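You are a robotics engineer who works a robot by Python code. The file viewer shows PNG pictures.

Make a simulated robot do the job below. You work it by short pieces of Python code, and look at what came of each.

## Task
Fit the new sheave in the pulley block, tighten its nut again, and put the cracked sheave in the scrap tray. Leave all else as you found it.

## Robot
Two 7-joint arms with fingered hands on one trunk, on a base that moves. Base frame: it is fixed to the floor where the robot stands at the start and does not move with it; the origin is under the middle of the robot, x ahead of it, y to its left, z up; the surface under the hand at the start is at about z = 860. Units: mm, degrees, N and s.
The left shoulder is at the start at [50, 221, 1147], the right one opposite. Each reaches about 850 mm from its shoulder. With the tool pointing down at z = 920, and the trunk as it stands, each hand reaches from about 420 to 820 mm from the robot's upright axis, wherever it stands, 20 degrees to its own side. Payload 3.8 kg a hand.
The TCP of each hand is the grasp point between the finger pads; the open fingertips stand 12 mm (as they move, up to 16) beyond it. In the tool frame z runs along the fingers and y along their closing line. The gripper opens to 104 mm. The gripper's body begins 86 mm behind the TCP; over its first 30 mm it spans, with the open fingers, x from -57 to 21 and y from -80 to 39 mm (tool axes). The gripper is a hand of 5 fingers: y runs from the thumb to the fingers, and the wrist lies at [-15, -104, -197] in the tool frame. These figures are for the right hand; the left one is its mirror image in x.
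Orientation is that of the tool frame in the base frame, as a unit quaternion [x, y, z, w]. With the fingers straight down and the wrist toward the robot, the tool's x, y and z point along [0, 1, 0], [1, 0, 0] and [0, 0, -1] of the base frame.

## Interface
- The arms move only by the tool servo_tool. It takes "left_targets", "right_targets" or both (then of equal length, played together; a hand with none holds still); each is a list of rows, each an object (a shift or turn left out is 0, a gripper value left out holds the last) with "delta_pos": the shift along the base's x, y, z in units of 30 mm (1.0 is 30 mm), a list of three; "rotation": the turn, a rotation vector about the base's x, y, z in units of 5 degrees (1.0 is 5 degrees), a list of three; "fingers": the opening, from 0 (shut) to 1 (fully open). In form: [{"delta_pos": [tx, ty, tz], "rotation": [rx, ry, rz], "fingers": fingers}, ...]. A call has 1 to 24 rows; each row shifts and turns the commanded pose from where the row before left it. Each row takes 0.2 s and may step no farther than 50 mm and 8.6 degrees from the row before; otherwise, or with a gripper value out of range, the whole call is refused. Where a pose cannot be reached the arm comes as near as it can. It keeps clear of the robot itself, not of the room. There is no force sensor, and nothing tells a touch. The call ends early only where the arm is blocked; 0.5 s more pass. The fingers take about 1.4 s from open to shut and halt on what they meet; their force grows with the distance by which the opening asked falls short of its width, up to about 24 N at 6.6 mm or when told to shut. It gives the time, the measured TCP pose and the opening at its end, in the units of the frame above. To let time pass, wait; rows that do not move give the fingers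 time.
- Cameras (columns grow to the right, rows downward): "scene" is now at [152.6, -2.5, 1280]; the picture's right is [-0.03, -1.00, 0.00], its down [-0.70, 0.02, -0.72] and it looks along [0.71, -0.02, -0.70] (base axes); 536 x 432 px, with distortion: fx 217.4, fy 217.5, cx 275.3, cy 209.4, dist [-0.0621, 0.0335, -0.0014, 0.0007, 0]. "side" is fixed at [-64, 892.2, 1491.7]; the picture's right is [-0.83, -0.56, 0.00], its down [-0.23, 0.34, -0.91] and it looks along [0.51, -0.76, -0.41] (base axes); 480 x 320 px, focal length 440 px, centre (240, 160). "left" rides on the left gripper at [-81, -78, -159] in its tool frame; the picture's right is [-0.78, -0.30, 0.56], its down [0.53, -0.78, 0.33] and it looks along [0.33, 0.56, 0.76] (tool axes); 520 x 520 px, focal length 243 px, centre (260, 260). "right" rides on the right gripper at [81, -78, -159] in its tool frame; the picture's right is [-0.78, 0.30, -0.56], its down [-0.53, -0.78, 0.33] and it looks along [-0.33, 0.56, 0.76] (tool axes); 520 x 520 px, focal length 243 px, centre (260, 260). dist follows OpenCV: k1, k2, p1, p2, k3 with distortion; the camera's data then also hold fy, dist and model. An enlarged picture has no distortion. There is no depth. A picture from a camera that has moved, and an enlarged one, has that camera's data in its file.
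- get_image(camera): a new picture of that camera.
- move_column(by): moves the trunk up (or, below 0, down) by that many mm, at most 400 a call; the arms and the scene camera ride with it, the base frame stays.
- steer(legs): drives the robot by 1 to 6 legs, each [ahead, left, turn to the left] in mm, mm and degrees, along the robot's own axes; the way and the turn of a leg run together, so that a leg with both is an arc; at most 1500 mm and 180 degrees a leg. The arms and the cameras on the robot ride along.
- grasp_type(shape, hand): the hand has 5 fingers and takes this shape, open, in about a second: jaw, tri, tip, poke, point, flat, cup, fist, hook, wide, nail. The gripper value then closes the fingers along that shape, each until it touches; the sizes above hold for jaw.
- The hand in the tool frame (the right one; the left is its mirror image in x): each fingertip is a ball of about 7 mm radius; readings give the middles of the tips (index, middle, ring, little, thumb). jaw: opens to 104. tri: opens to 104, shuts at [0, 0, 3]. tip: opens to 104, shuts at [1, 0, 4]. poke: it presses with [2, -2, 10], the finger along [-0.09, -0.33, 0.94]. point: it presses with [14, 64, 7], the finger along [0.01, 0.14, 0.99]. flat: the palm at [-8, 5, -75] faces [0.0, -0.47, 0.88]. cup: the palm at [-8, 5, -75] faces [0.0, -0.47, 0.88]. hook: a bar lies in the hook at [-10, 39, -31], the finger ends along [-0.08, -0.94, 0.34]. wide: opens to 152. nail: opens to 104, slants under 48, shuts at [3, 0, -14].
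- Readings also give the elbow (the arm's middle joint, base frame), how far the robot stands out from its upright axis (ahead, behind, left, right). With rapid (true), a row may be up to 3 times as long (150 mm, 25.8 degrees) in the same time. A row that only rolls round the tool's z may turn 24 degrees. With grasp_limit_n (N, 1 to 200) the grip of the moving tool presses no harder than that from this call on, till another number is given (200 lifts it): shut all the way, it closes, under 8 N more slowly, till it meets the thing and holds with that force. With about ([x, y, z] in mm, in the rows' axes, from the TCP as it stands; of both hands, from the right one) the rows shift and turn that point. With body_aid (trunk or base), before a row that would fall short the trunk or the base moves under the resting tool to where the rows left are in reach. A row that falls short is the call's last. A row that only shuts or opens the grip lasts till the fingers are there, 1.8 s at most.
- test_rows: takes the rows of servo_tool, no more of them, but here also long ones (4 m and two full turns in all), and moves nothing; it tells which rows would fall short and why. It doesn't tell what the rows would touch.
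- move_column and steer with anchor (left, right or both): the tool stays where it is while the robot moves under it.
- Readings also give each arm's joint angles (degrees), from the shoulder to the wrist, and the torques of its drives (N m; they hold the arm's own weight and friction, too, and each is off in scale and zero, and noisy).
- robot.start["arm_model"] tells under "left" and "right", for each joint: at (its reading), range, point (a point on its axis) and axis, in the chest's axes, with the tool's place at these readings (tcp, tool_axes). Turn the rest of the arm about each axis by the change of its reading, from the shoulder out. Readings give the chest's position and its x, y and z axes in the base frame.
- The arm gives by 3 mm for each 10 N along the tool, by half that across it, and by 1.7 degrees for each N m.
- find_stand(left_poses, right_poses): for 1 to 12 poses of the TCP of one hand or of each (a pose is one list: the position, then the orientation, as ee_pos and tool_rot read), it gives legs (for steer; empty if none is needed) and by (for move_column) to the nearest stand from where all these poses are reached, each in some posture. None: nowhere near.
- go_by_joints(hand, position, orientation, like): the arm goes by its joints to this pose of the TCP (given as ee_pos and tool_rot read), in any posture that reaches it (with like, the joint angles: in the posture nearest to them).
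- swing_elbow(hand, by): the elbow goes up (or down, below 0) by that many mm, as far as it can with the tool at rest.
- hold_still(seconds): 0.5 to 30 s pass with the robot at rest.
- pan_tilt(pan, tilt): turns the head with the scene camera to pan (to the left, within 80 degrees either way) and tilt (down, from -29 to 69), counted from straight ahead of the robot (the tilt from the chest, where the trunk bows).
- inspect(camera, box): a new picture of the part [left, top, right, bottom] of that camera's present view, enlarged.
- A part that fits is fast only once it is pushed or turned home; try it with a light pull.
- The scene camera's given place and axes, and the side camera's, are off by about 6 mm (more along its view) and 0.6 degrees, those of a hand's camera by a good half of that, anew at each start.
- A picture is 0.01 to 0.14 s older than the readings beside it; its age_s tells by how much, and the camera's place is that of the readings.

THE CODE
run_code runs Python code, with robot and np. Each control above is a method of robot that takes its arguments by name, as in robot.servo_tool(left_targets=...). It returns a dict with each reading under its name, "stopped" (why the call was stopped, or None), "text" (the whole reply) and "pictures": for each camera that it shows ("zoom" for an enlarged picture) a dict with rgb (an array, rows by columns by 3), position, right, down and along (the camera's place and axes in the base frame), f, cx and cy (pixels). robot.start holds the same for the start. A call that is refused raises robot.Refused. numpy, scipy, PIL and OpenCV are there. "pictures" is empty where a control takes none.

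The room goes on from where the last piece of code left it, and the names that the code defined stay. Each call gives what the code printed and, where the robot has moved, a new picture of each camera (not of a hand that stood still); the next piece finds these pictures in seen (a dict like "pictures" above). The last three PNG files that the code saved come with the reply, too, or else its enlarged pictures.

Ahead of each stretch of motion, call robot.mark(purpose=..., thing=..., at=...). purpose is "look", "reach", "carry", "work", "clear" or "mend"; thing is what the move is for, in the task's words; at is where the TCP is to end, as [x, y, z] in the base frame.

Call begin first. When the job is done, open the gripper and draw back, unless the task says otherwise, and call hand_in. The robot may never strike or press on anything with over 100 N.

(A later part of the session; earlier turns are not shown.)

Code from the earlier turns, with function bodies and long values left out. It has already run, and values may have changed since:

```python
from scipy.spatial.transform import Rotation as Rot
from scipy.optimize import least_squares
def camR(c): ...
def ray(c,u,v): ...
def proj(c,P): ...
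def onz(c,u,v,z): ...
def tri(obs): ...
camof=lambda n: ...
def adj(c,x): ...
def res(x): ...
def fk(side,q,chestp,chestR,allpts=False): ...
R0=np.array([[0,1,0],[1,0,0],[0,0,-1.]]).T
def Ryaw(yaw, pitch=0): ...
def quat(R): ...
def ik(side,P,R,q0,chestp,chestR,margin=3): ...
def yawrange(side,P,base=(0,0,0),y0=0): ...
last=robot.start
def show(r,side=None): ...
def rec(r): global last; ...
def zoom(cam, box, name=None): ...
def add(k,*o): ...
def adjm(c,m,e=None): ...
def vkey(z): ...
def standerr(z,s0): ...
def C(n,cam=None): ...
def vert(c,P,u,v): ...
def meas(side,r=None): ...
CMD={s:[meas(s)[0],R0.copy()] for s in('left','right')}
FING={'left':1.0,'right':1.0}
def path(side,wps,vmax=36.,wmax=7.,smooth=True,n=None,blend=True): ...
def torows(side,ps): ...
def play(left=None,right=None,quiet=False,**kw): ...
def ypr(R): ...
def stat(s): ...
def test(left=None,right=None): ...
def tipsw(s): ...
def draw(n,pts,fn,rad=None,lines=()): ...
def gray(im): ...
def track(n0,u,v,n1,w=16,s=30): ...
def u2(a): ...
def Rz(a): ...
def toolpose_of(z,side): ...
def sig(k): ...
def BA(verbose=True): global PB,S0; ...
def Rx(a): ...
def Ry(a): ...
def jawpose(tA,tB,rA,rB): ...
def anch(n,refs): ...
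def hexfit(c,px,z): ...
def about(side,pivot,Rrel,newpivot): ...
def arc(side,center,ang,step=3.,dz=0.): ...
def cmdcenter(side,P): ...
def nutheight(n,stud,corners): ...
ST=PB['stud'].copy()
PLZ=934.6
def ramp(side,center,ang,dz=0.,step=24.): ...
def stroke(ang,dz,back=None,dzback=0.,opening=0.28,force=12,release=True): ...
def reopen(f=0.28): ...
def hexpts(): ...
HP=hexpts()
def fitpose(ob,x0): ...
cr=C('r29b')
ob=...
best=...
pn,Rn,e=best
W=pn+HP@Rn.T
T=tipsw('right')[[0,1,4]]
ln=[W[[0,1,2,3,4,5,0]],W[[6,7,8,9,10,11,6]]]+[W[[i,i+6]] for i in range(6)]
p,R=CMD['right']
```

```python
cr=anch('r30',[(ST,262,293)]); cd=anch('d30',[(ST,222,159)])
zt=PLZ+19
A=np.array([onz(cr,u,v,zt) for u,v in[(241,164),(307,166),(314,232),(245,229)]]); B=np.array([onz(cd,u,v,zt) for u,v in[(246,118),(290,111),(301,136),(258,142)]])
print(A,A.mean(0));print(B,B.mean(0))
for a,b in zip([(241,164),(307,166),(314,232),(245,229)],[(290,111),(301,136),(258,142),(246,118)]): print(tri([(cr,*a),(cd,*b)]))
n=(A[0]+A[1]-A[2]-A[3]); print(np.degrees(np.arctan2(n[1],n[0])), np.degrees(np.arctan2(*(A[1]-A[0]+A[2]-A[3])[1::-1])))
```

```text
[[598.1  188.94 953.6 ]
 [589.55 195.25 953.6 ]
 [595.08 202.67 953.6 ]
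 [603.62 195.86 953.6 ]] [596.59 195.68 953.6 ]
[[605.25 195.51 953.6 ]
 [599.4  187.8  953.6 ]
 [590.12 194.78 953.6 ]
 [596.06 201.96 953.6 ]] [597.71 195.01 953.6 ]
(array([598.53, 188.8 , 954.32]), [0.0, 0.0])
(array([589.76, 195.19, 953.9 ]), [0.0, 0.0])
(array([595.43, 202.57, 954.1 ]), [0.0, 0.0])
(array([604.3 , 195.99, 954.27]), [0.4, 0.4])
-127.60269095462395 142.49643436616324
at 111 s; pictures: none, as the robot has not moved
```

```python
NS=np.array([597.1,195.5,944.3])
robot.mark(purpose='mend',thing='nut',at=[597.1,195.5,947])
p,R=CMD['right']
r=play(right=path('right',[(p+[0,0,14],None),([597,196,978],Ryaw(142.5))],vmax=14,wmax=20),rapid=True,quiet=True)
r=rec(robot.grasp_type(shape='tip',hand='right')); FING['right']=1.0; stat('right')
r=play(right=path('right',[([597,196,975],None,0.7),([596.8,196,967],None,0.33)],n=5,smooth=False))
z=zoom('right',[200,260,290,350],'r31')
z=zoom('side',[160,183,196,216],'d31')
z=zoom('scene',[243,205,288,246],'s31')
```

```text
right t 114.1 pos [596.2 194.5 978.1] err [-0.8 -1.5  0.1] ypr [142.46   0.     0.  ] rerr [ 0.    0.   -0.04] w 92.6
   q [106.0, 21.8, -97.6, 79.8, 135.4, -84.6, -88.2] tq [21.88, 0.11, 6.13, -1.36, 0.52, 0.07, -0.02] elb [484.4, -112.0, 1189.2]
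   tips [[-0.3, 58.1, 1.8], [-8.8, -3.8, -44.5], [-25.0, -6.5, -56.4], [-36.3, -8.3, -62.7], [0.1, -58.4, 1.2]]
right t 115.7 pos [597.5 196.2 967.3] err [0.7 0.2 0.3] ypr [142.46   0.     0.  ] rerr [ 0.    0.   -0.04] w 38.8
   q [104.9, 21.6, -97.9, 79.5, 134.5, -84.0, -88.7] tq [21.92, 0.14, 6.28, -1.29, 0.52, 0.05, 0.0] elb [488.2, -113.3, 1185.2]
   tips [[-0.1, 24.2, 4.0], [-9.0, -3.9, -47.6], [-25.0, -6.5, -56.4], [-36.3, -8.3, -62.7], [0.5, -28.0, 3.1]]
at 116 s; pictures: scene, right, side, 215_zoom.png, 216_zoom.png, 217_zoom.png
```

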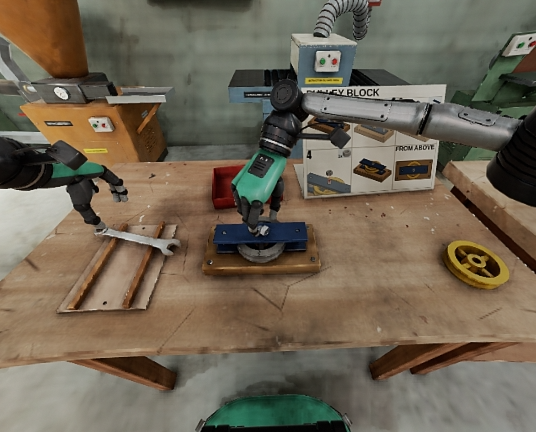

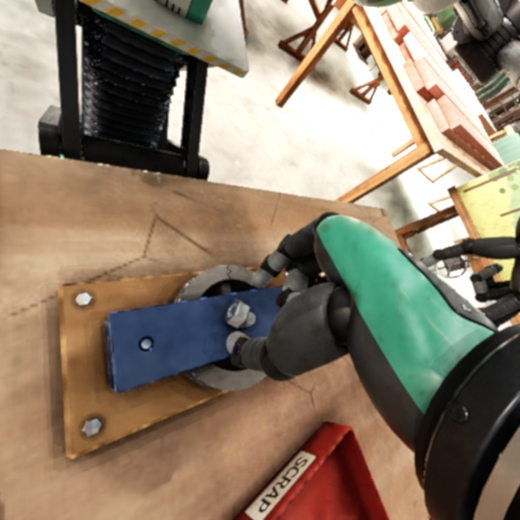

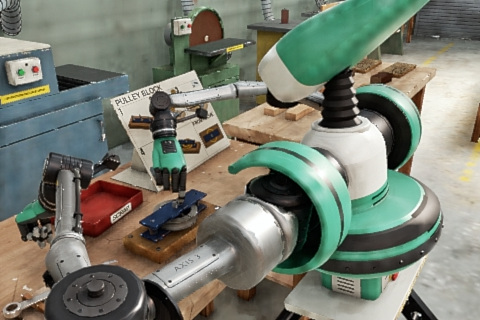

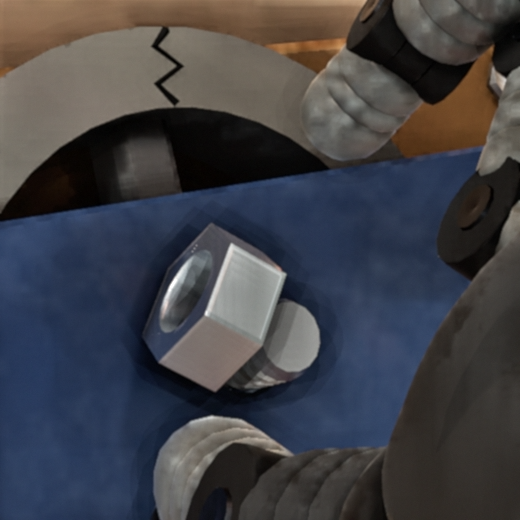

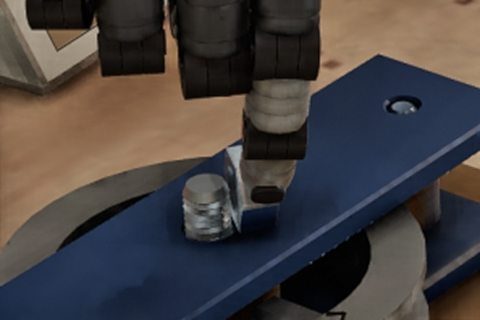

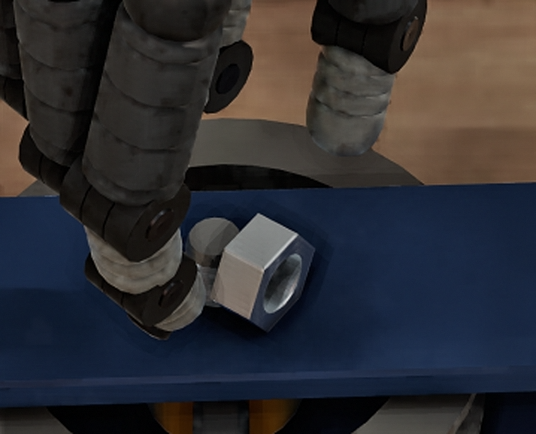

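```python
cr=anch('r31',[(ST,288,333)]); cd=anch('d31',[(ST,205,183)]); cs=anch('s31',[(ST,213,235)])
T=tipsw('right')[[0,4]]
I,e=tri([(cr,342,119),(cd,267,177),(cs,174,293)]); print(I,e,T[0])
H,e=tri([(cr,208,465),(cs,344,122)]); print(H,e,T[1])
A=np.array([tri([(cr,*a),(cs,*b)])[0] for a,b in zip([(231,242),(285,273),(262,345),(205,315)],[(262,270),(224,248),(259,213),(298,234)])]); print(A,A.mean(0))
mid=(I+H)/2; print(mid,(A.mean(0)-mid)@u2(142.5),(A.mean(0)-mid)@u2(232.5), np.degrees(np.arctan2(*(I-H)[1::-1])))
```

```text
[576.78 211.65 962.76] [0.8, 0.8, 0.8] [578.37 211.02 963.3 ]
[617.74 178.53 965.33] [0.2, 0.2] [619.4  178.74 964.2 ]
[[590.32 195.25 953.7 ]
 [595.96 202.65 953.95]
 [604.84 196.06 954.12]
 [599.28 188.44 953.91]] [597.6  195.6  953.92]
[597.26 195.09 964.04] 0.03936617409158155 -0.611483251359786 141.0444907694486
at 116 s; pictures: none, as the robot has not moved
```

```python
p,R=CMD['right']
g=p-0.6*u2(232.5)+[0,0,-20.5]
Rg=Ryaw(142.8,2.0)
pl=path('right',[(g,Rg,0.30)],vmax=8)+[(g,Rg,0.0)]
r=play(right=pl,grasp_limit_n=5)
z=zoom('right',[210,260,300,350],'r32')
z=zoom('scene',[243,205,288,246],'s32')
```

```text
right t 118.2 pos [597.2 197.1 946.5] err [0.03 0.62 0.  ] ypr [142.47  -1.85  -0.14] rerr [ 0.02 -0.21 -0.34] w 15.7
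   q [103.5, 21.4, -99.4, 78.5, 135.7, -82.8, -91.0] tq [21.28, -0.1, 6.04, -1.35, 0.52, 0.04, -0.05] elb [487.6, -114.2, 1170.8]
   tips [[1.2, 12.4, 4.5], [-9.3, -2.6, -50.4], [-25.0, -7.2, -58.9], [-35.9, -8.1, -66.3], [-0.3, -17.8, 2.4]]
at 118 s; pictures: scene, right, side, 220_zoom.png, 221_zoom.png
```

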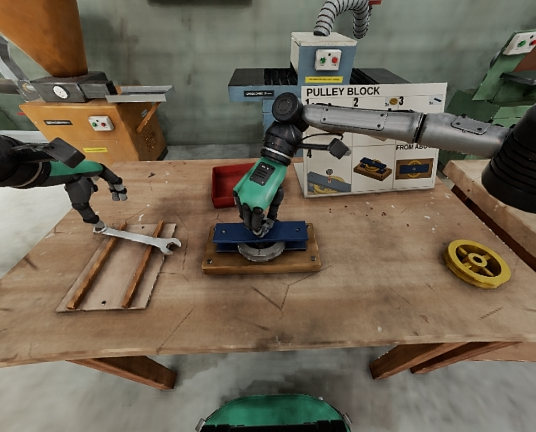

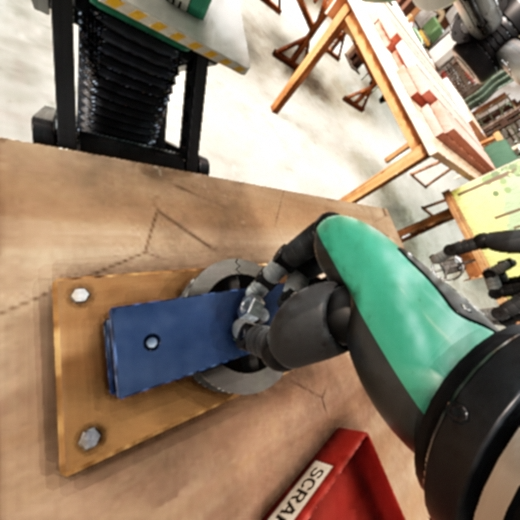

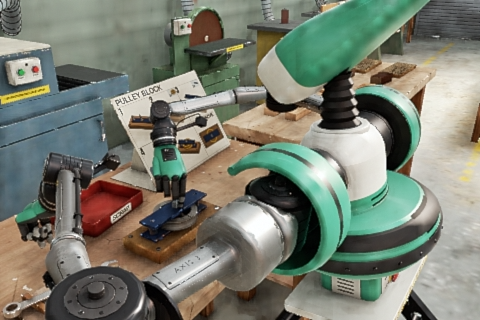

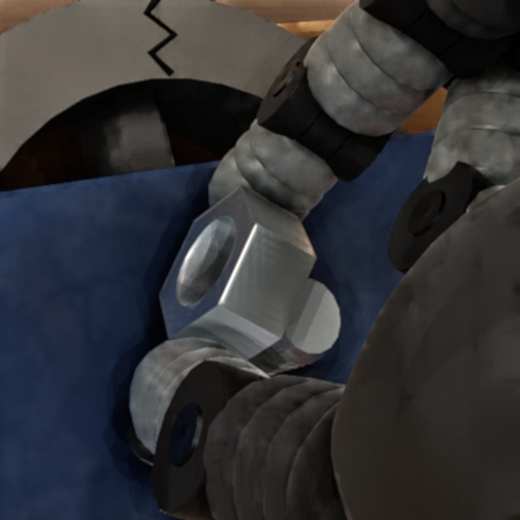

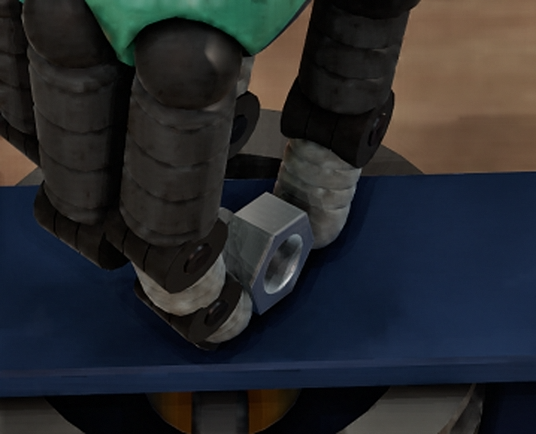

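```python
cr=anch('r32',[(ST,307,316)]); cs=C('s32')
def fitnut(ob,p0):
    best=None
    for a in range(0,360,60):
        for t in (0,60,120):
            q=fitpose(ob,np.r_[p0,Rot.from_euler('ZY',[a,t],degrees=True).as_rotvec()])
            if best is None or q[2]<best[2]-1e-6: best=q
    return best
ob=[(cr,HP[0],240,187),(cr,HP[1],194,222),(cr,HP[2],160,296),(cr,HP[3],169,340),(cr,HP[4],217,304),(cr,HP[5],258,226),(cr,HP[11],316,258),(cr,HP[10],278,339),(cr,HP[6],303,222)]
pn,Rn,e=fitnut(ob,[597,195,947]); print(pn,Rn[:,2],e)
W=pn+HP@Rn.T; print(W)
T=tipsw('right')[[0,4]]; print(T,(T-pn)@Rn, np.degrees(np.arctan2(((T-pn)@Rn)[:,1],((T-pn)@Rn)[:,0])))
ln=[W[[0,1,2,3,4,5,0]],W[[6,7,8,9,10,11,6]]]+[W[[i,i+6]] for i in range(6)]
z=zoom('side',[160,188,192,216],'d32')
draw('s32',list(T),'a.png',7,ln);draw('d32',list(T),'b.png',7,ln)
```

```text
[597.25 196.73 946.15] [-0.6  -0.8  -0.02] 0.21300478529536385
[[585.81 198.95 949.23]
 [587.94 197.6  938.55]
 [596.39 191.36 935.39]
 [602.72 186.48 942.91]
 [600.59 187.84 953.58]
 [592.14 194.08 956.74]
 [591.79 206.97 949.4 ]
 [593.91 205.61 938.72]
 [602.37 199.38 935.56]
 [608.7  194.5  943.08]
 [606.57 195.86 953.75]
 [598.12 202.09 956.91]]
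[[586.53 203.8  942.4 ]
 [611.43 186.55 943.53]] [[ 11.2    7.28   0.8 ]
 [-17.47  -2.51  -0.27]] [  33.02 -171.82]
at 118 s; pictures: a.png, b.png
```

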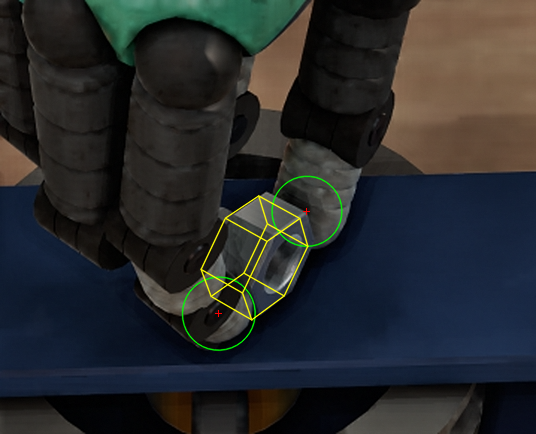

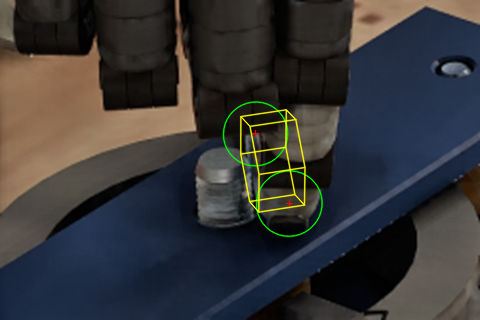

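```python
NUTPARK=np.array([520.,20.,862.2])
robot.mark(purpose='carry',thing='nut',at=[520,20,876])
p,R=CMD['right']
r=play(right=path('right',[(p+[-2,-4,6],None),(p+[-6,-16,22],None)],vmax=9))
z=zoom('right',[210,260,300,350],'r33')
z=zoom('scene',[248,197,293,238],'s33')
```

```text
right t 119.6 pos [590.1 180.5 969. ] err [-1.07  0.02  0.5 ] ypr [142.47  -1.85  -0.14] rerr [ 0.02 -0.21 -0.34] w 16.0
   q [105.2, 25.1, -97.8, 82.3, 136.1, -84.4, -89.4] tq [21.59, -0.03, 6.39, -1.74, 0.6, -0.04, -0.04] elb [481.2, -130.6, 1179.6]
   tips [[1.2, 12.4, 4.5], [-8.7, -2.5, -56.8], [-24.9, -5.1, -63.8], [-37.2, -6.2, -69.2], [0.7, -16.8, 3.1]]
at 120 s; pictures: scene, right, side, 225_zoom.png, 226_zoom.png
```

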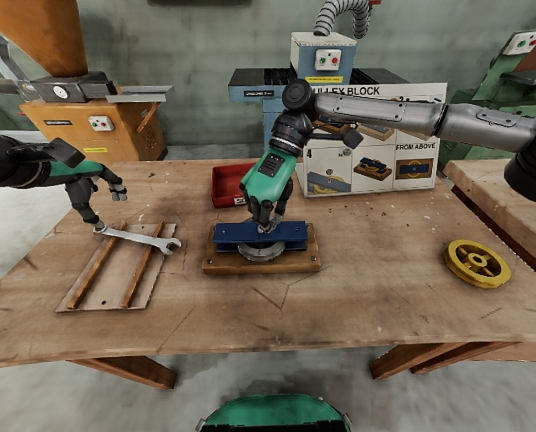

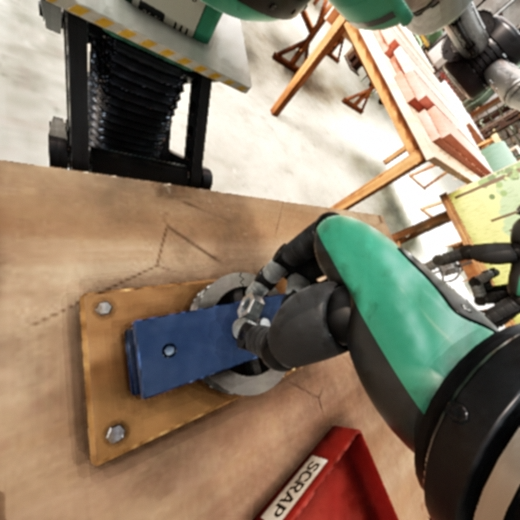

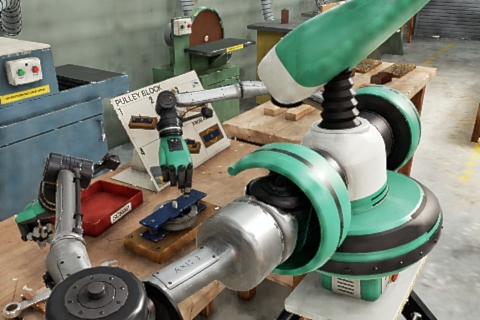

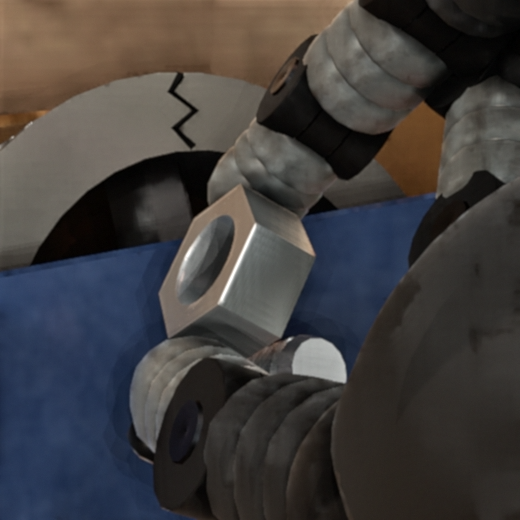

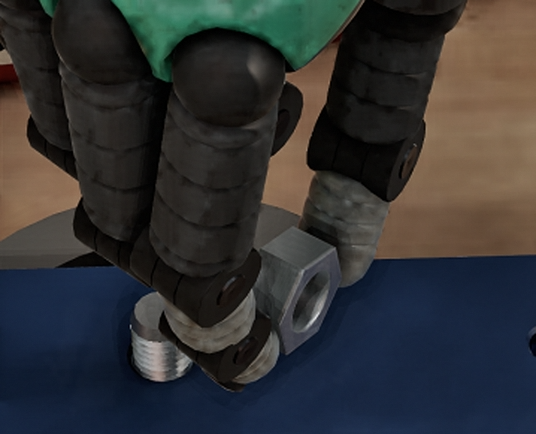

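```python
Rf=Rz(15)@Rx(42)@Ryaw(0,2)
pl=path('right',[([570,110,968],Rz(100)@Rx(8)@Ryaw(0,2)),([535,35,940],Rz(45)@Rx(28)@Ryaw(0,2)),([520,10,895],Rf)],vmax=22,wmax=8)
save=CMD['right'];CMD['right']=list(pl[-1][:2]); pl+=path('right',[([520,10,875.0],Rf)],vmax=8); CMD['right']=save
print(len(pl)); test(right=pl)
r=play(right=pl)
c=C(dict(robot.get_image(camera='scene')['pictures']['scene'],cam='scene')); u,v=proj(c,[520,10,875]); z=zoom('scene',[u-25,v-22,u+25,v+22],'s34')
z=zoom('right',[210,260,300,350],'r34')
```

```text
23
every row is in reach
right fingertips at the last pose, as now bent (base frame): [[532.0, 17.0, 873.0], [528.0, -34.0, 912.0], [529.0, -51.0, 906.0], [531.0, -63.0, 902.0], [503.0, 8.0, 873.0]]
right t 124.5 pos [521.4   8.2 874.4] err [ 1.4 -1.8 -0.6] ypr [13.67 -1.32 41.82] rerr [-0.23  0.12  0.01] w 13.5
   q [104.8, 97.2, -125.0, 132.8, 106.3, -20.6, 11.0] tq [6.73, -0.96, 4.66, 2.91, 0.14, 0.73, -0.1] elb [197.2, -321.7, 1131.1]
   tips [[0.1, 14.2, 4.4], [-8.7, -2.5, -56.8], [-24.9, -5.1, -63.8], [-37.2, -6.2, -69.2], [0.7, -16.8, 3.1]]
at 125 s; pictures: scene, right, side, 231_zoom.png, 232_zoom.png
```

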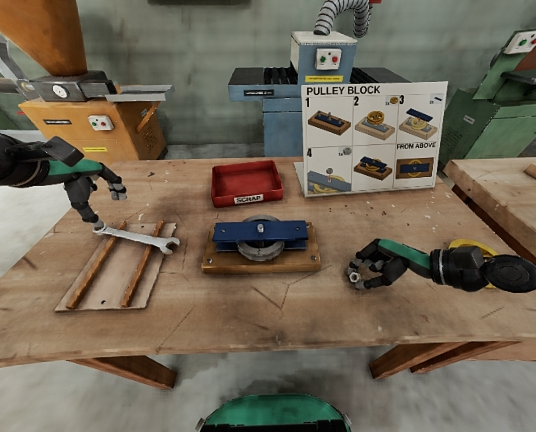

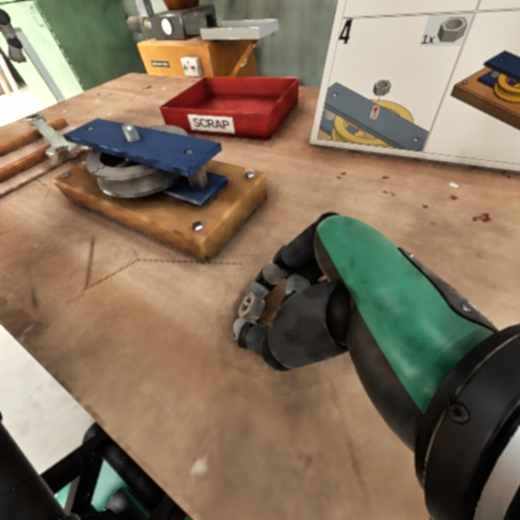

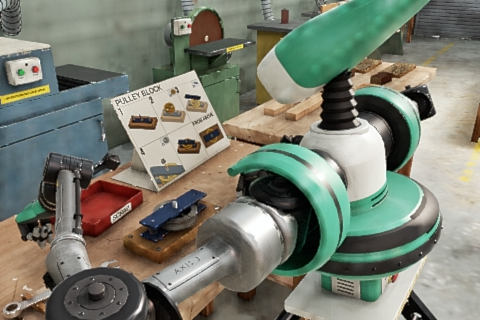

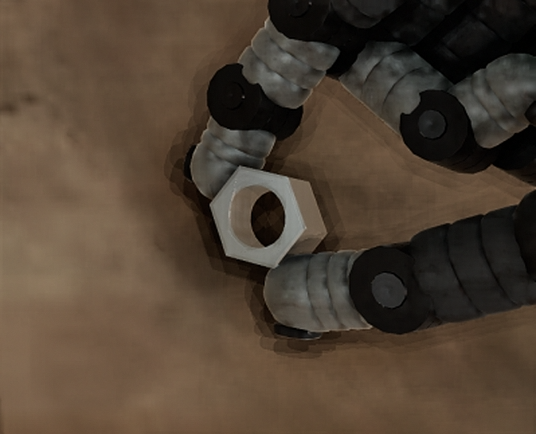

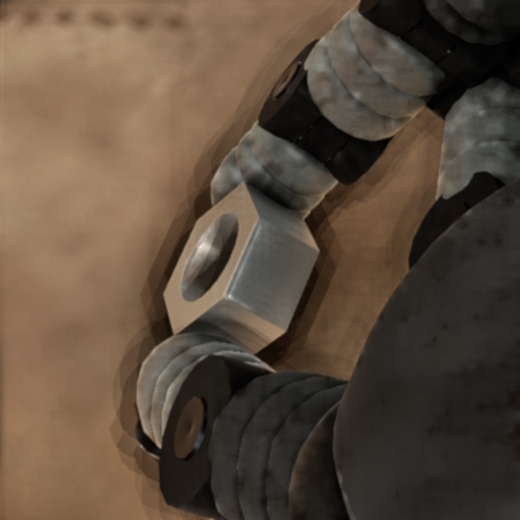

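```python
robot.mark(purpose='clear',thing='nut',at=[530,-60,990])
p,R=CMD['right']
r=play(right=[(p,R,0.13),(p,R,0.19),(p,R,0.26),(p,R,0.34)],quiet=True)
pr=path('right',[(p-22*R[:,2]+[0,0,8],None,0.36),([535,-60,985],Ryaw(5),0.6)],vmax=25,wmax=6)
robot.mark(purpose='reach',thing='top plate',at=[604,205,934])
CMD['left'][0]=CMD['left'][0]+np.array([-1.8,0.8,0.5])  # mean offset seen in the readings
pl=path('left',[([612,300,990],R0,0.58),([604,215,975],R0,0.56),([604,205,958],R0,0.55)],vmax=34)
test(left=pl,right=pr)
r=play(left=pl,right=pr)
z=zoom('scene',[222,185,302,262],'s35')
z=zoom('left',[215,235,335,365],'l35')
z=zoom('side',[140,178,210,232],'d35')
T=tipsw('left')[[0,1,4]]
draw('s35',list(T)+[ST],'a.png',7);draw('l35',list(T)+[ST],'b.png',7);draw('d35',list(T)+[ST],'c.png',7)
```

```text
right hand would fall short: row 7, 8, 9 (row 7: joint 4 at its end (1 is at the shoulder); short by 10.0 mm and 4.0 degrees; the last pose is in reach with the trunk moved by 100.0 mm; with body_aid the robot looks for a place from which the rows are in reach)
left fingertips at the last pose, as now bent (base frame): [[643.0, 196.0, 954.0], [643.0, 214.0, 954.0], [597.0, 230.0, 1013.0], [596.0, 241.0, 1020.0], [564.0, 205.0, 955.0]]
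right fingertips at the last pose, as now bent (base frame): [[560.0, -58.0, 981.0], [532.0, -68.0, 1032.0], [530.0, -85.0, 1041.0], [530.0, -97.0, 1047.0], [510.0, -62.0, 982.0]]
left t 128.5 pos [612.9 303.6 990.3] err [ 8.9 98.6 32.3] ypr [ 0.32  0.08 -0.24] rerr [-0.24  0.08  0.32] w 60.6
   q [104.8, 54.5, -89.7, 129.8, 61.0, -83.0, 77.5] tq [7.01, -0.25, 6.69, -0.81, -0.97, 0.39, -0.2] elb [400.9, 628.0, 1173.2]
   tips [[-8.6, 37.0, 4.3], [9.8, 37.4, 4.2], [25.7, -7.7, -55.1], [35.3, -7.9, -62.5], [0.2, -38.6, 3.2]]
right t 128.5 pos [534.6 -40.2 952.8] err [ -0.4  19.8 -32.2] ypr [ 8.49  0.38 15.76] rerr [15.61  2.23  3.41] w 53.2
   q [108.8, 100.7, -102.8, 143.8, 75.2, -52.6, 44.3] tq [6.13, -1.57, 4.75, -0.11, -0.24, 0.76, -0.11] elb [183.8, -326.8, 1135.1]
   tips [[-0.2, 33.8, 3.5], [-7.8, -3.5, -47.4], [-25.7, -6.8, -55.7], [-37.1, -8.0, -62.2], [-0.3, -35.4, 2.4]]
at 129 s; pictures: scene, right, left, side, a.png, b.png, c.png
```

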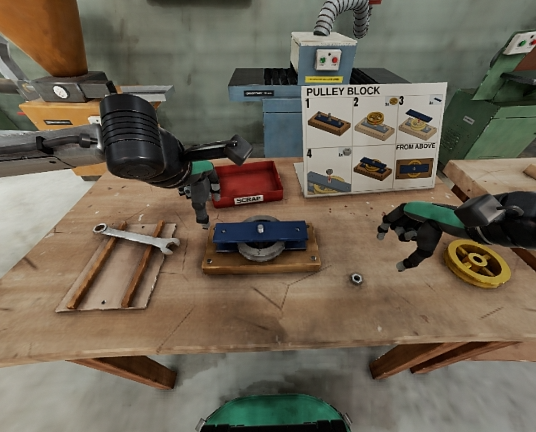

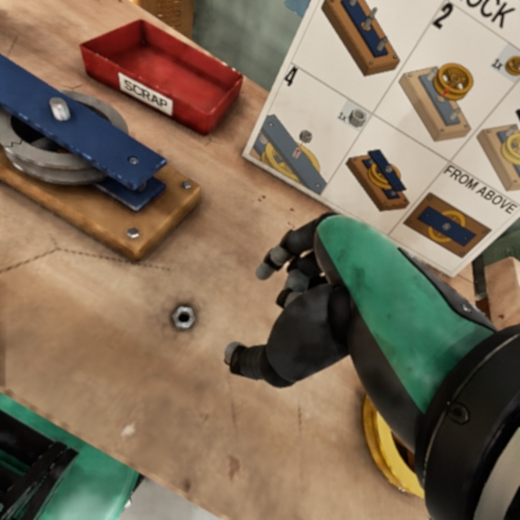

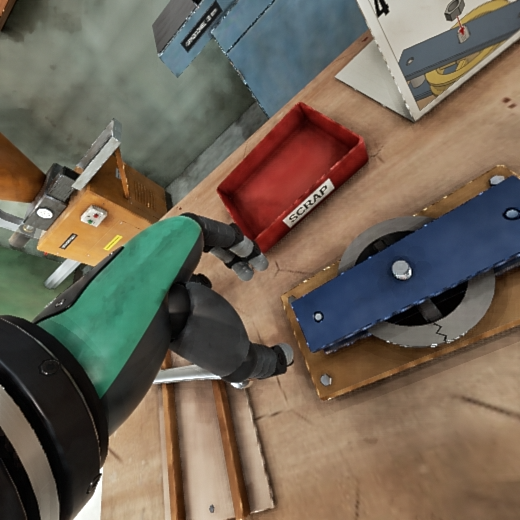

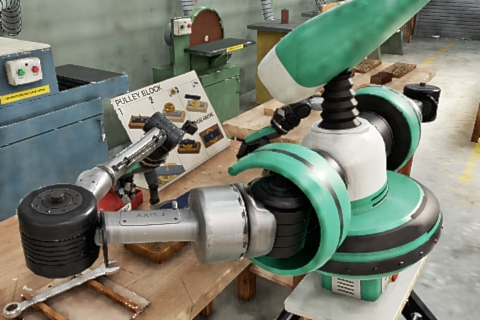

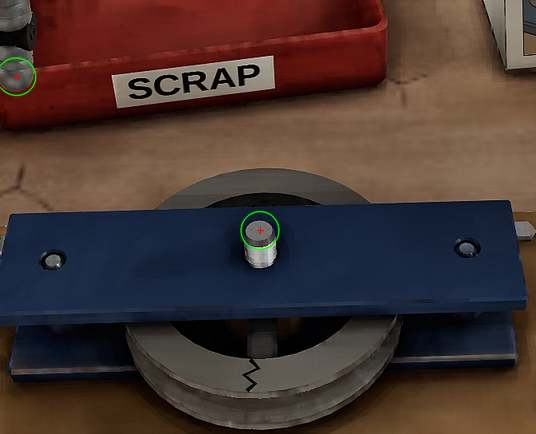

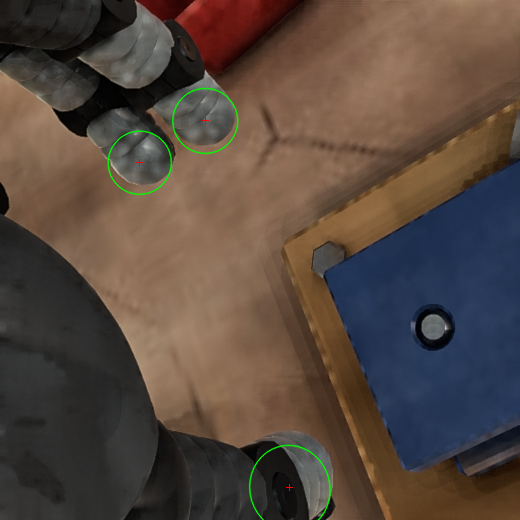

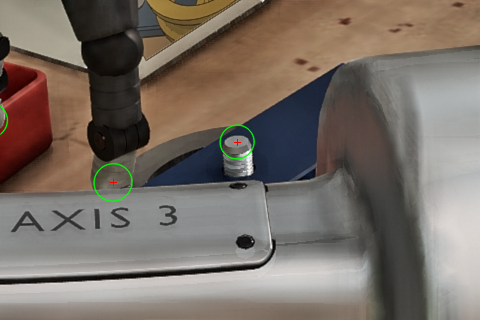

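```python
print(last['text'][:300])
CMD['right']=list(meas('right')); FING['right']=0.52
CMD['left']=[meas('left')[0],R0.copy()]; FING['left']=pl[6][2]
_play=play
def play(left=None,right=None,quiet=False,check=True,**kw):
    if check:
        ps={s:list(p) for s,p in(('left',left),('right',right)) if p}; n=max(len(p) for p in ps.values())
        for s in ps: ps[s]+=[ps[s][-1]]*(n-len(ps[s]))
        t=robot.test_rows(**{s+'_targets':torows(s,ps[s][:24]) for s in ps})['text']
        if 'fall short' in t: raise RuntimeError(t)
    r=_play(left=left,right=right,quiet=quiet,**kw)
    for s,p in(('left',left),('right',right)):
        if p and np.linalg.norm(meas(s)[0]-CMD[s][0])>9: print('!! far from command',s,meas(s)[0]-CMD[s][0], r['text'][:200])
    return r
r=play(left=path('left',[([605,225,978],R0,0.56),([604,205,955],R0,0.55)],vmax=30))
z=zoom('scene',[222,185,302,262],'s36')
z=zoom('left',[215,235,335,365],'l36')
z=zoom('side',[140,178,210,232],'d36')
T=tipsw('left')[[0,1,4]]
draw('s36',list(T)+[ST],'a.png',7);draw('l36',list(T)+[ST],'b.png',7);draw('d36',list(T)+[ST],'c.png',7)
```

```text
time_s: 128.5
left_ee_pos: [612.9, 303.6, 990.3]
left_tool_rot: [0.705, 0.709, -0.002, 0.001]
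left_width: 60.6
left_shape: tri
left_fingertips: [[-8.6, 37.0, 4.3], [9.8, 37.4, 4.2], [25.7, -7.7, -55.1], [35.3, -7.9, -62.5], [0.2, -38.6, 3.2]]
left_joint angles: [104.8, 54.5, -89.7, 129.8, 61.0, -83.
left t 130.9 pos [600.4 204.9 956.1] err [-3.6 -0.1  1.1] ypr [ 0.32  0.16 -0.16] rerr [-0.16  0.16  0.32] w 58.0
   q [100.8, 34.4, -92.5, 123.9, 54.8, -88.0, 91.1] tq [8.78, -0.29, 7.32, -0.9, -0.82, -0.13, -0.21] elb [462.2, 550.0, 1165.2]
   tips [[-9.1, 36.2, 4.0], [8.9, 36.5, 3.8], [25.7, -7.7, -55.1], [35.3, -7.9, -62.5], [0.0, -37.1, 2.7]]
at 131 s; pictures: scene, left, side, a.png, b.png, c.png
```

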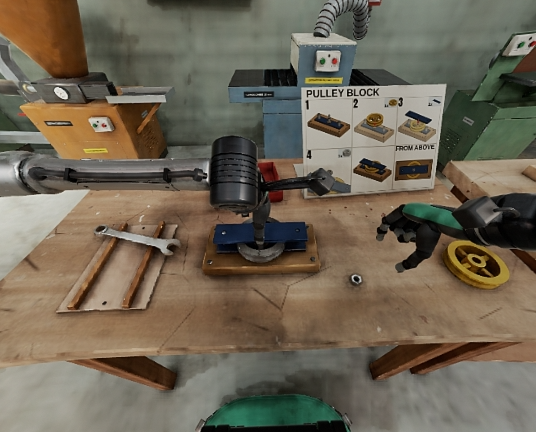

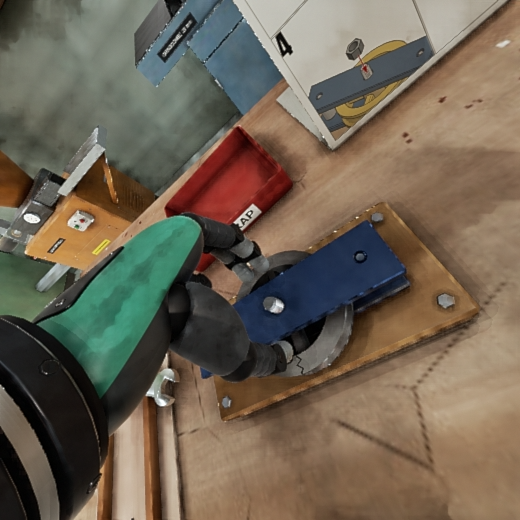

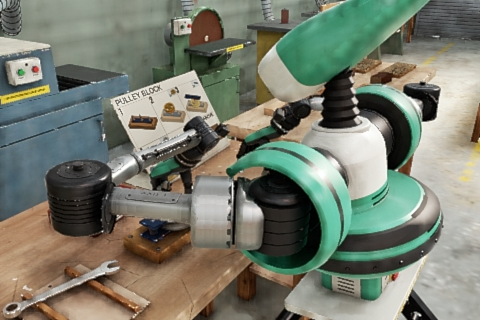

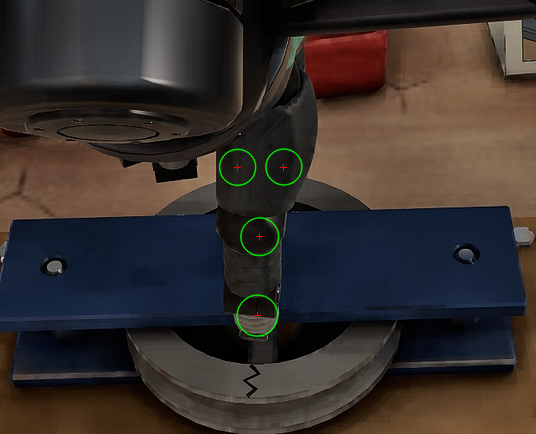

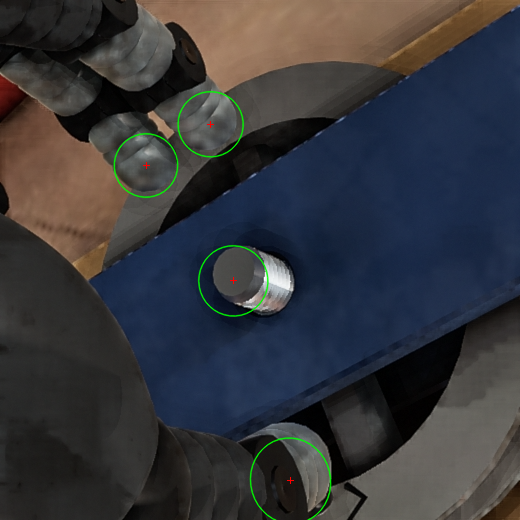

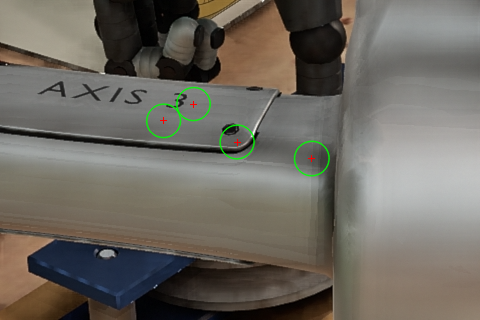

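```python
p,R=CMD['left']; Rg=Ryaw(0,1.0)
g=p+[4.0,0,-21.6]
pl=path('left',[(p+[4,0,-10],Rg,0.55),(p+[4,0,-17],Rg,0.53),(g,Rg,0.485)],n=6,smooth=False)
r=play(left=pl)
z=zoom('left',[215,235,335,365],'l37')
z=zoom('scene',[235,215,287,262],'s37')
```

```text
left t 132.7 pos [606.8 204.8 934.5] err [-1.2 -0.2  1.1] ypr [ 0.33 -0.73 -0.25] rerr [-0.25  0.27  0.32] w 50.2
   q [100.2, 33.9, -95.6, 123.2, 51.3, -85.8, 92.6] tq [8.28, 0.67, 6.78, -0.87, -1.2, -0.08, -0.17] elb [463.9, 545.1, 1156.9]
   tips [[-8.8, 32.2, 4.4], [8.8, 33.8, 3.7], [25.7, -7.7, -55.1], [37.1, -7.6, -61.4], [0.2, -33.8, 3.0]]
at 133 s; pictures: scene, left, side, 249_zoom.png, 250_zoom.png
```

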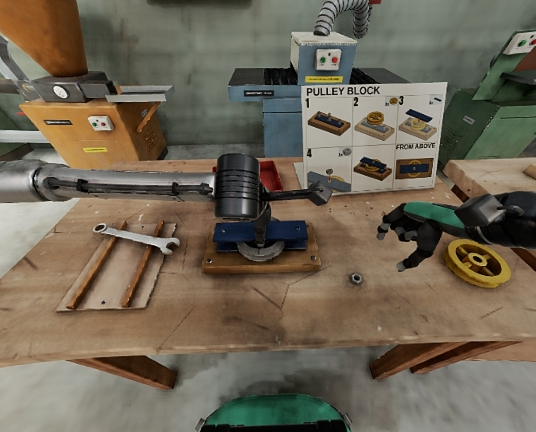

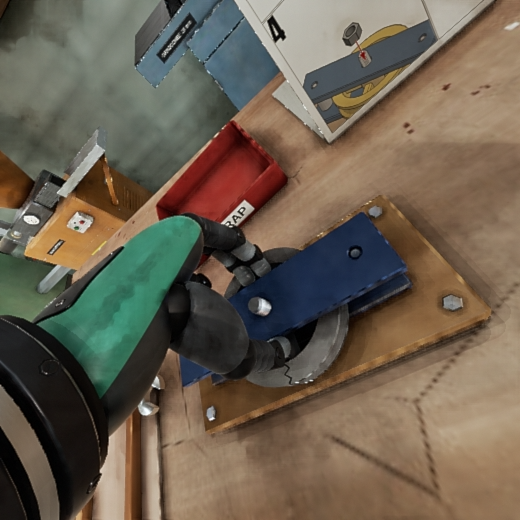

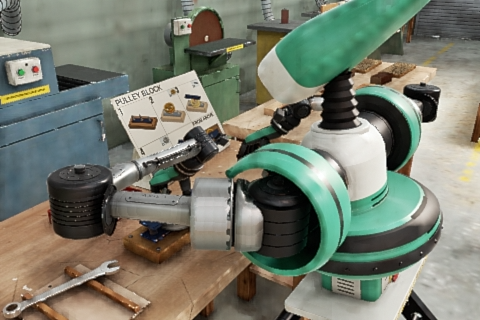

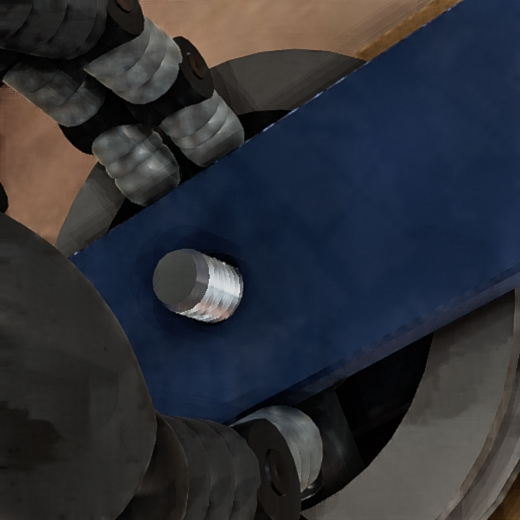

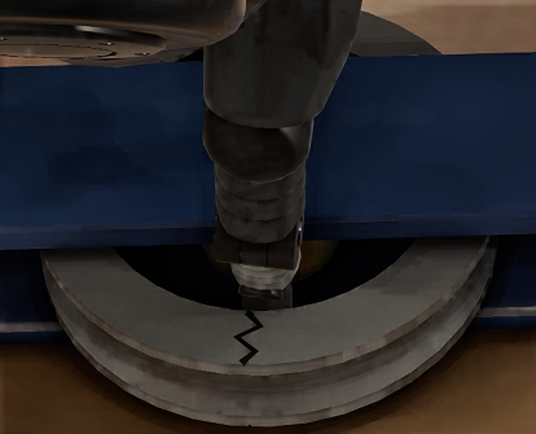

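```python
p,R=CMD['left']
g=p+[-1.6,0,-0.4]
r=play(left=[(g,R,0.485),(g,R,0.0)],grasp_limit_n=16)
PL_GRIP=(g.copy(),R.copy(),meas('left')); tq0=np.array(last['left_joint torques'])
z=zoom('left',[195,190,435,430],'l38')
robot.mark(purpose='carry',thing='top plate',at=(g+[0,0,22]).tolist())
r=play(left=path('left',[(g+[0,0,9],None)],vmax=3))
z=zoom('left',[195,190,435,430],'l39')
z=zoom('scene',[205,200,320,275],'s39')
```

```text
left t 134.0 pos [607.2 204.4 932.6] err [ 0.8 -0.6 -0.4] ypr [ 0.33 -0.73 -0.25] rerr [-0.25  0.27  0.32] w 43.3
   q [100.2, 34.0, -95.6, 123.5, 51.2, -86.0, 92.8] tq [8.67, -0.44, 7.53, -0.51, -1.1, 0.13, -0.18] elb [462.9, 546.6, 1156.0]
   tips [[-9.3, 28.7, 4.2], [8.6, 28.3, 4.0], [24.5, -7.0, -59.3], [35.9, -7.8, -65.3], [-0.4, -31.1, 3.7]]
left t 135.2 pos [607.2 203.7 939.7] err [ 0.8 -1.3 -2.3] ypr [ 0.33 -0.73 -0.25] rerr [-0.25  0.27  0.32] w 41.9
   q [100.6, 34.0, -94.9, 123.4, 52.1, -86.4, 92.3] tq [10.37, 0.76, 9.37, -0.66, -1.87, 0.07, -0.15] elb [464.4, 547.8, 1160.1]
   tips [[-9.3, 28.7, 4.2], [8.8, 27.5, 3.8], [24.3, -4.7, -66.2], [36.8, -5.7, -70.5], [-0.4, -31.1, 3.7]]
at 135 s; pictures: scene, left, side, 254_zoom.png, 257_zoom.png, 258_zoom.png
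```

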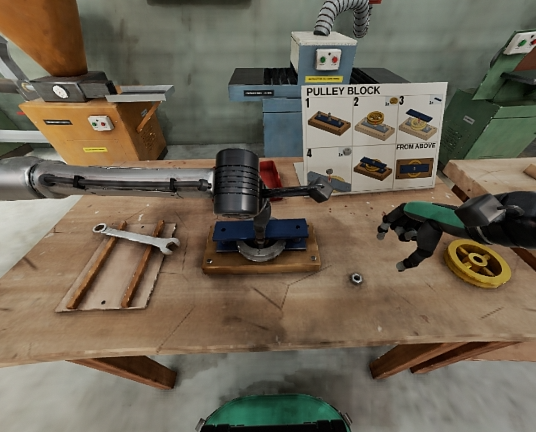

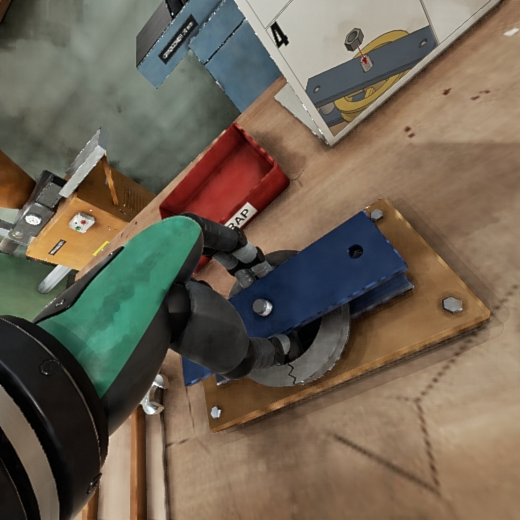

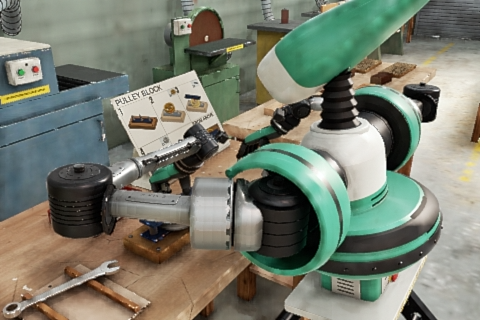

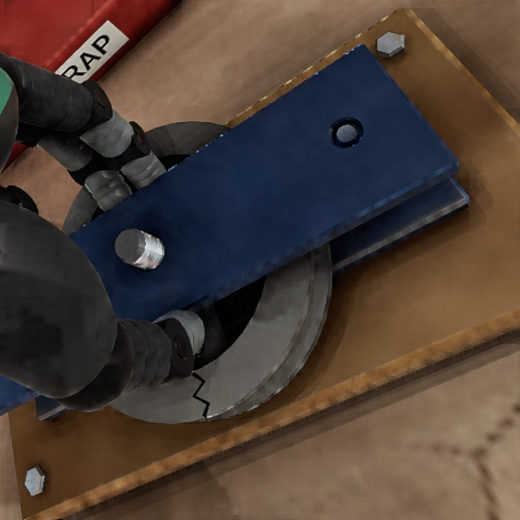

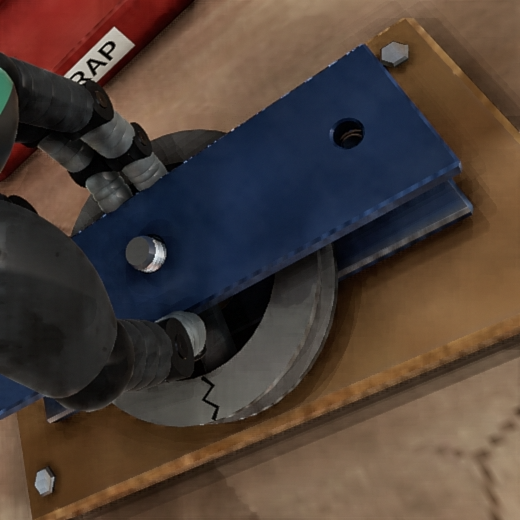

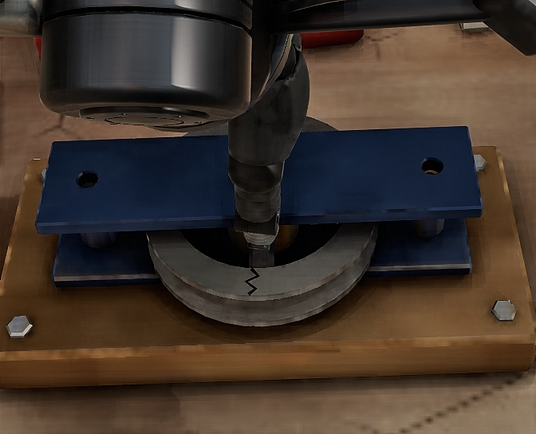

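```python
p,R=CMD['left']
r=play(left=path('left',[(p+[0,0,12],None)],vmax=4))
z=zoom('left',[195,190,435,430],'l40'); PL_ABOVE=(CMD['left'][0].copy(),meas('left'))
z=zoom('scene',[205,195,320,275],'s40')
Rp=Rz(-15)@R
robot.mark(purpose='carry',thing='top plate',at=[532,513,887])
if last['left_width']>38:
    pl=path('left',[(p+[0,6,24],None),([590,330,968],Rz(-6)@R),([545,480,935],Rz(-14)@R),([533,513,903],Rp)],vmax=26)
    save=CMD['left'];CMD['left']=list(pl[-1][:2]); pl+=path('left',[([533,513,887.0],Rp)],vmax=7); CMD['left']=save
    r=play(left=pl)
    z=zoom('left',[195,190,435,430],'l41')
```

```text
left t 136.7 pos [604.9 206.4 950.5] err [-1.5  1.4 -3.5] ypr [ 0.16 -0.73 -0.24] rerr [-0.24  0.27  0.16] w 41.6
   q [101.4, 34.3, -93.5, 123.8, 53.6, -87.3, 91.6] tq [10.09, 0.4, 9.05, -0.62, -1.66, 0.04, -0.11] elb [464.1, 546.2, 1164.5]
   tips [[-9.3, 28.7, 4.2], [8.8, 27.5, 3.8], [24.3, -4.7, -66.2], [36.8, -5.7, -70.5], [-0.4, -31.1, 3.7]]
left t 140.8 pos [532.2 512.6 887.9] err [-0.8 -0.4  0.9] ypr [-14.63  -0.99  -0.04] rerr [-0.03  0.02  0.37] w 41.6
   q [94.1, 109.0, -100.7, 138.6, 66.0, -43.5, 22.8] tq [1.52, 0.18, 6.02, 0.67, -0.28, 1.22, -0.11] elb [138.8, 690.3, 1148.5]
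   tips [[-9.3, 28.7, 4.2], [8.8, 27.5, 3.8], [24.3, -4.7, -66.2], [36.8, -5.7, -70.5], [-0.4, -31.1, 3.7]]
at 141 s; pictures: scene, left, side, 262_zoom.png, 263_zoom.png, 266_zoom.png
```

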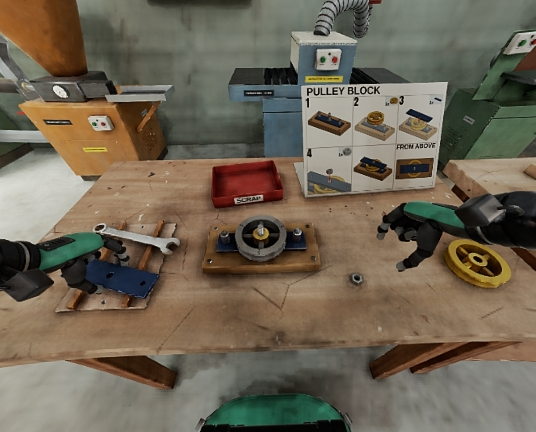

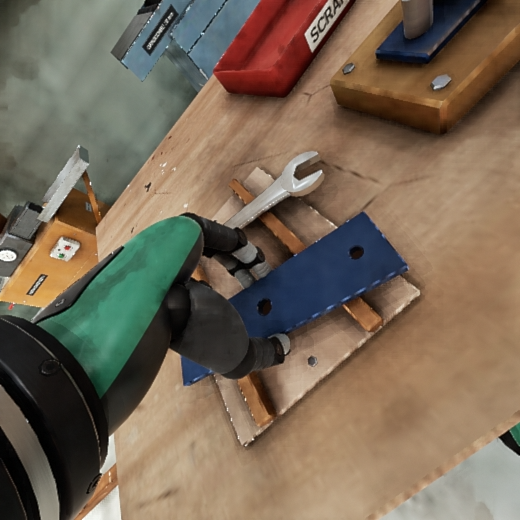

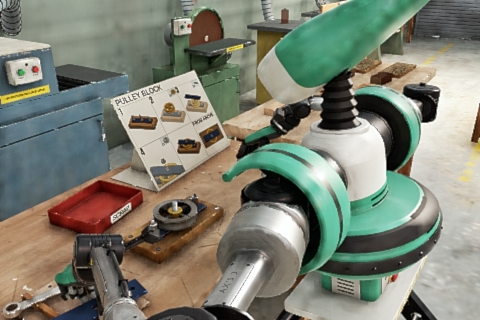

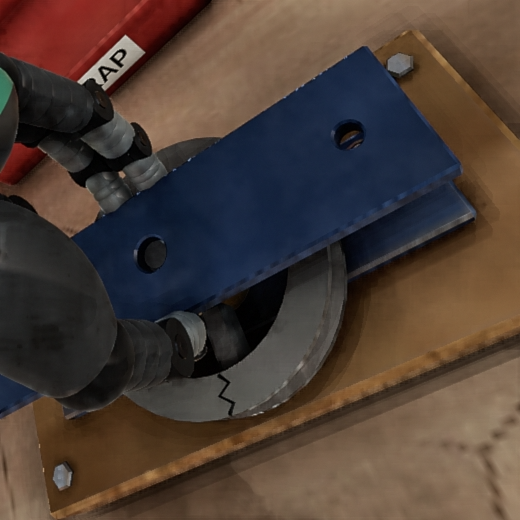

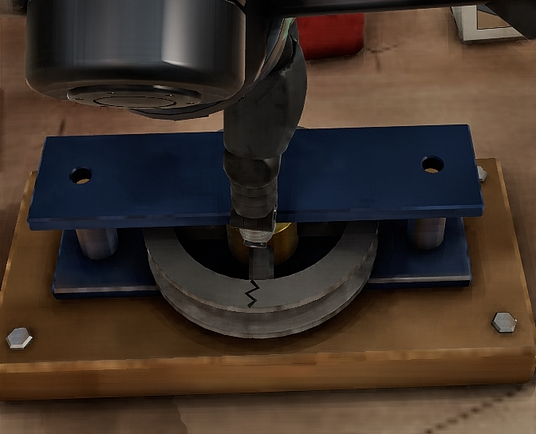

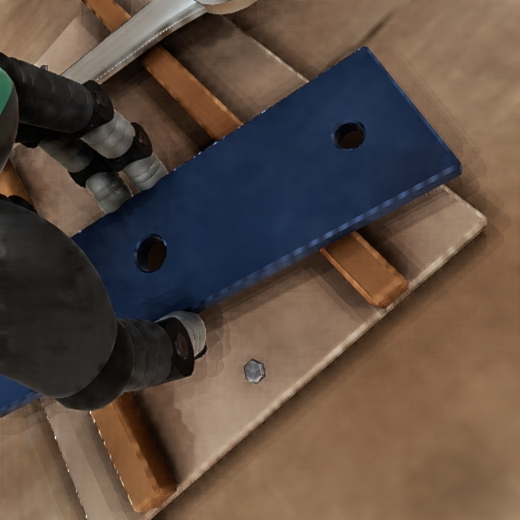

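```python
z=zoom('scene',[225,205,297,268],'s42')
z=zoom('side',[140,188,210,238],'d42')
z=zoom('scene',[438,230,522,296],'s42_new')
```

```text
at 141 s; pictures: 268_zoom.png, 269_zoom.png, 270_zoom.png
```

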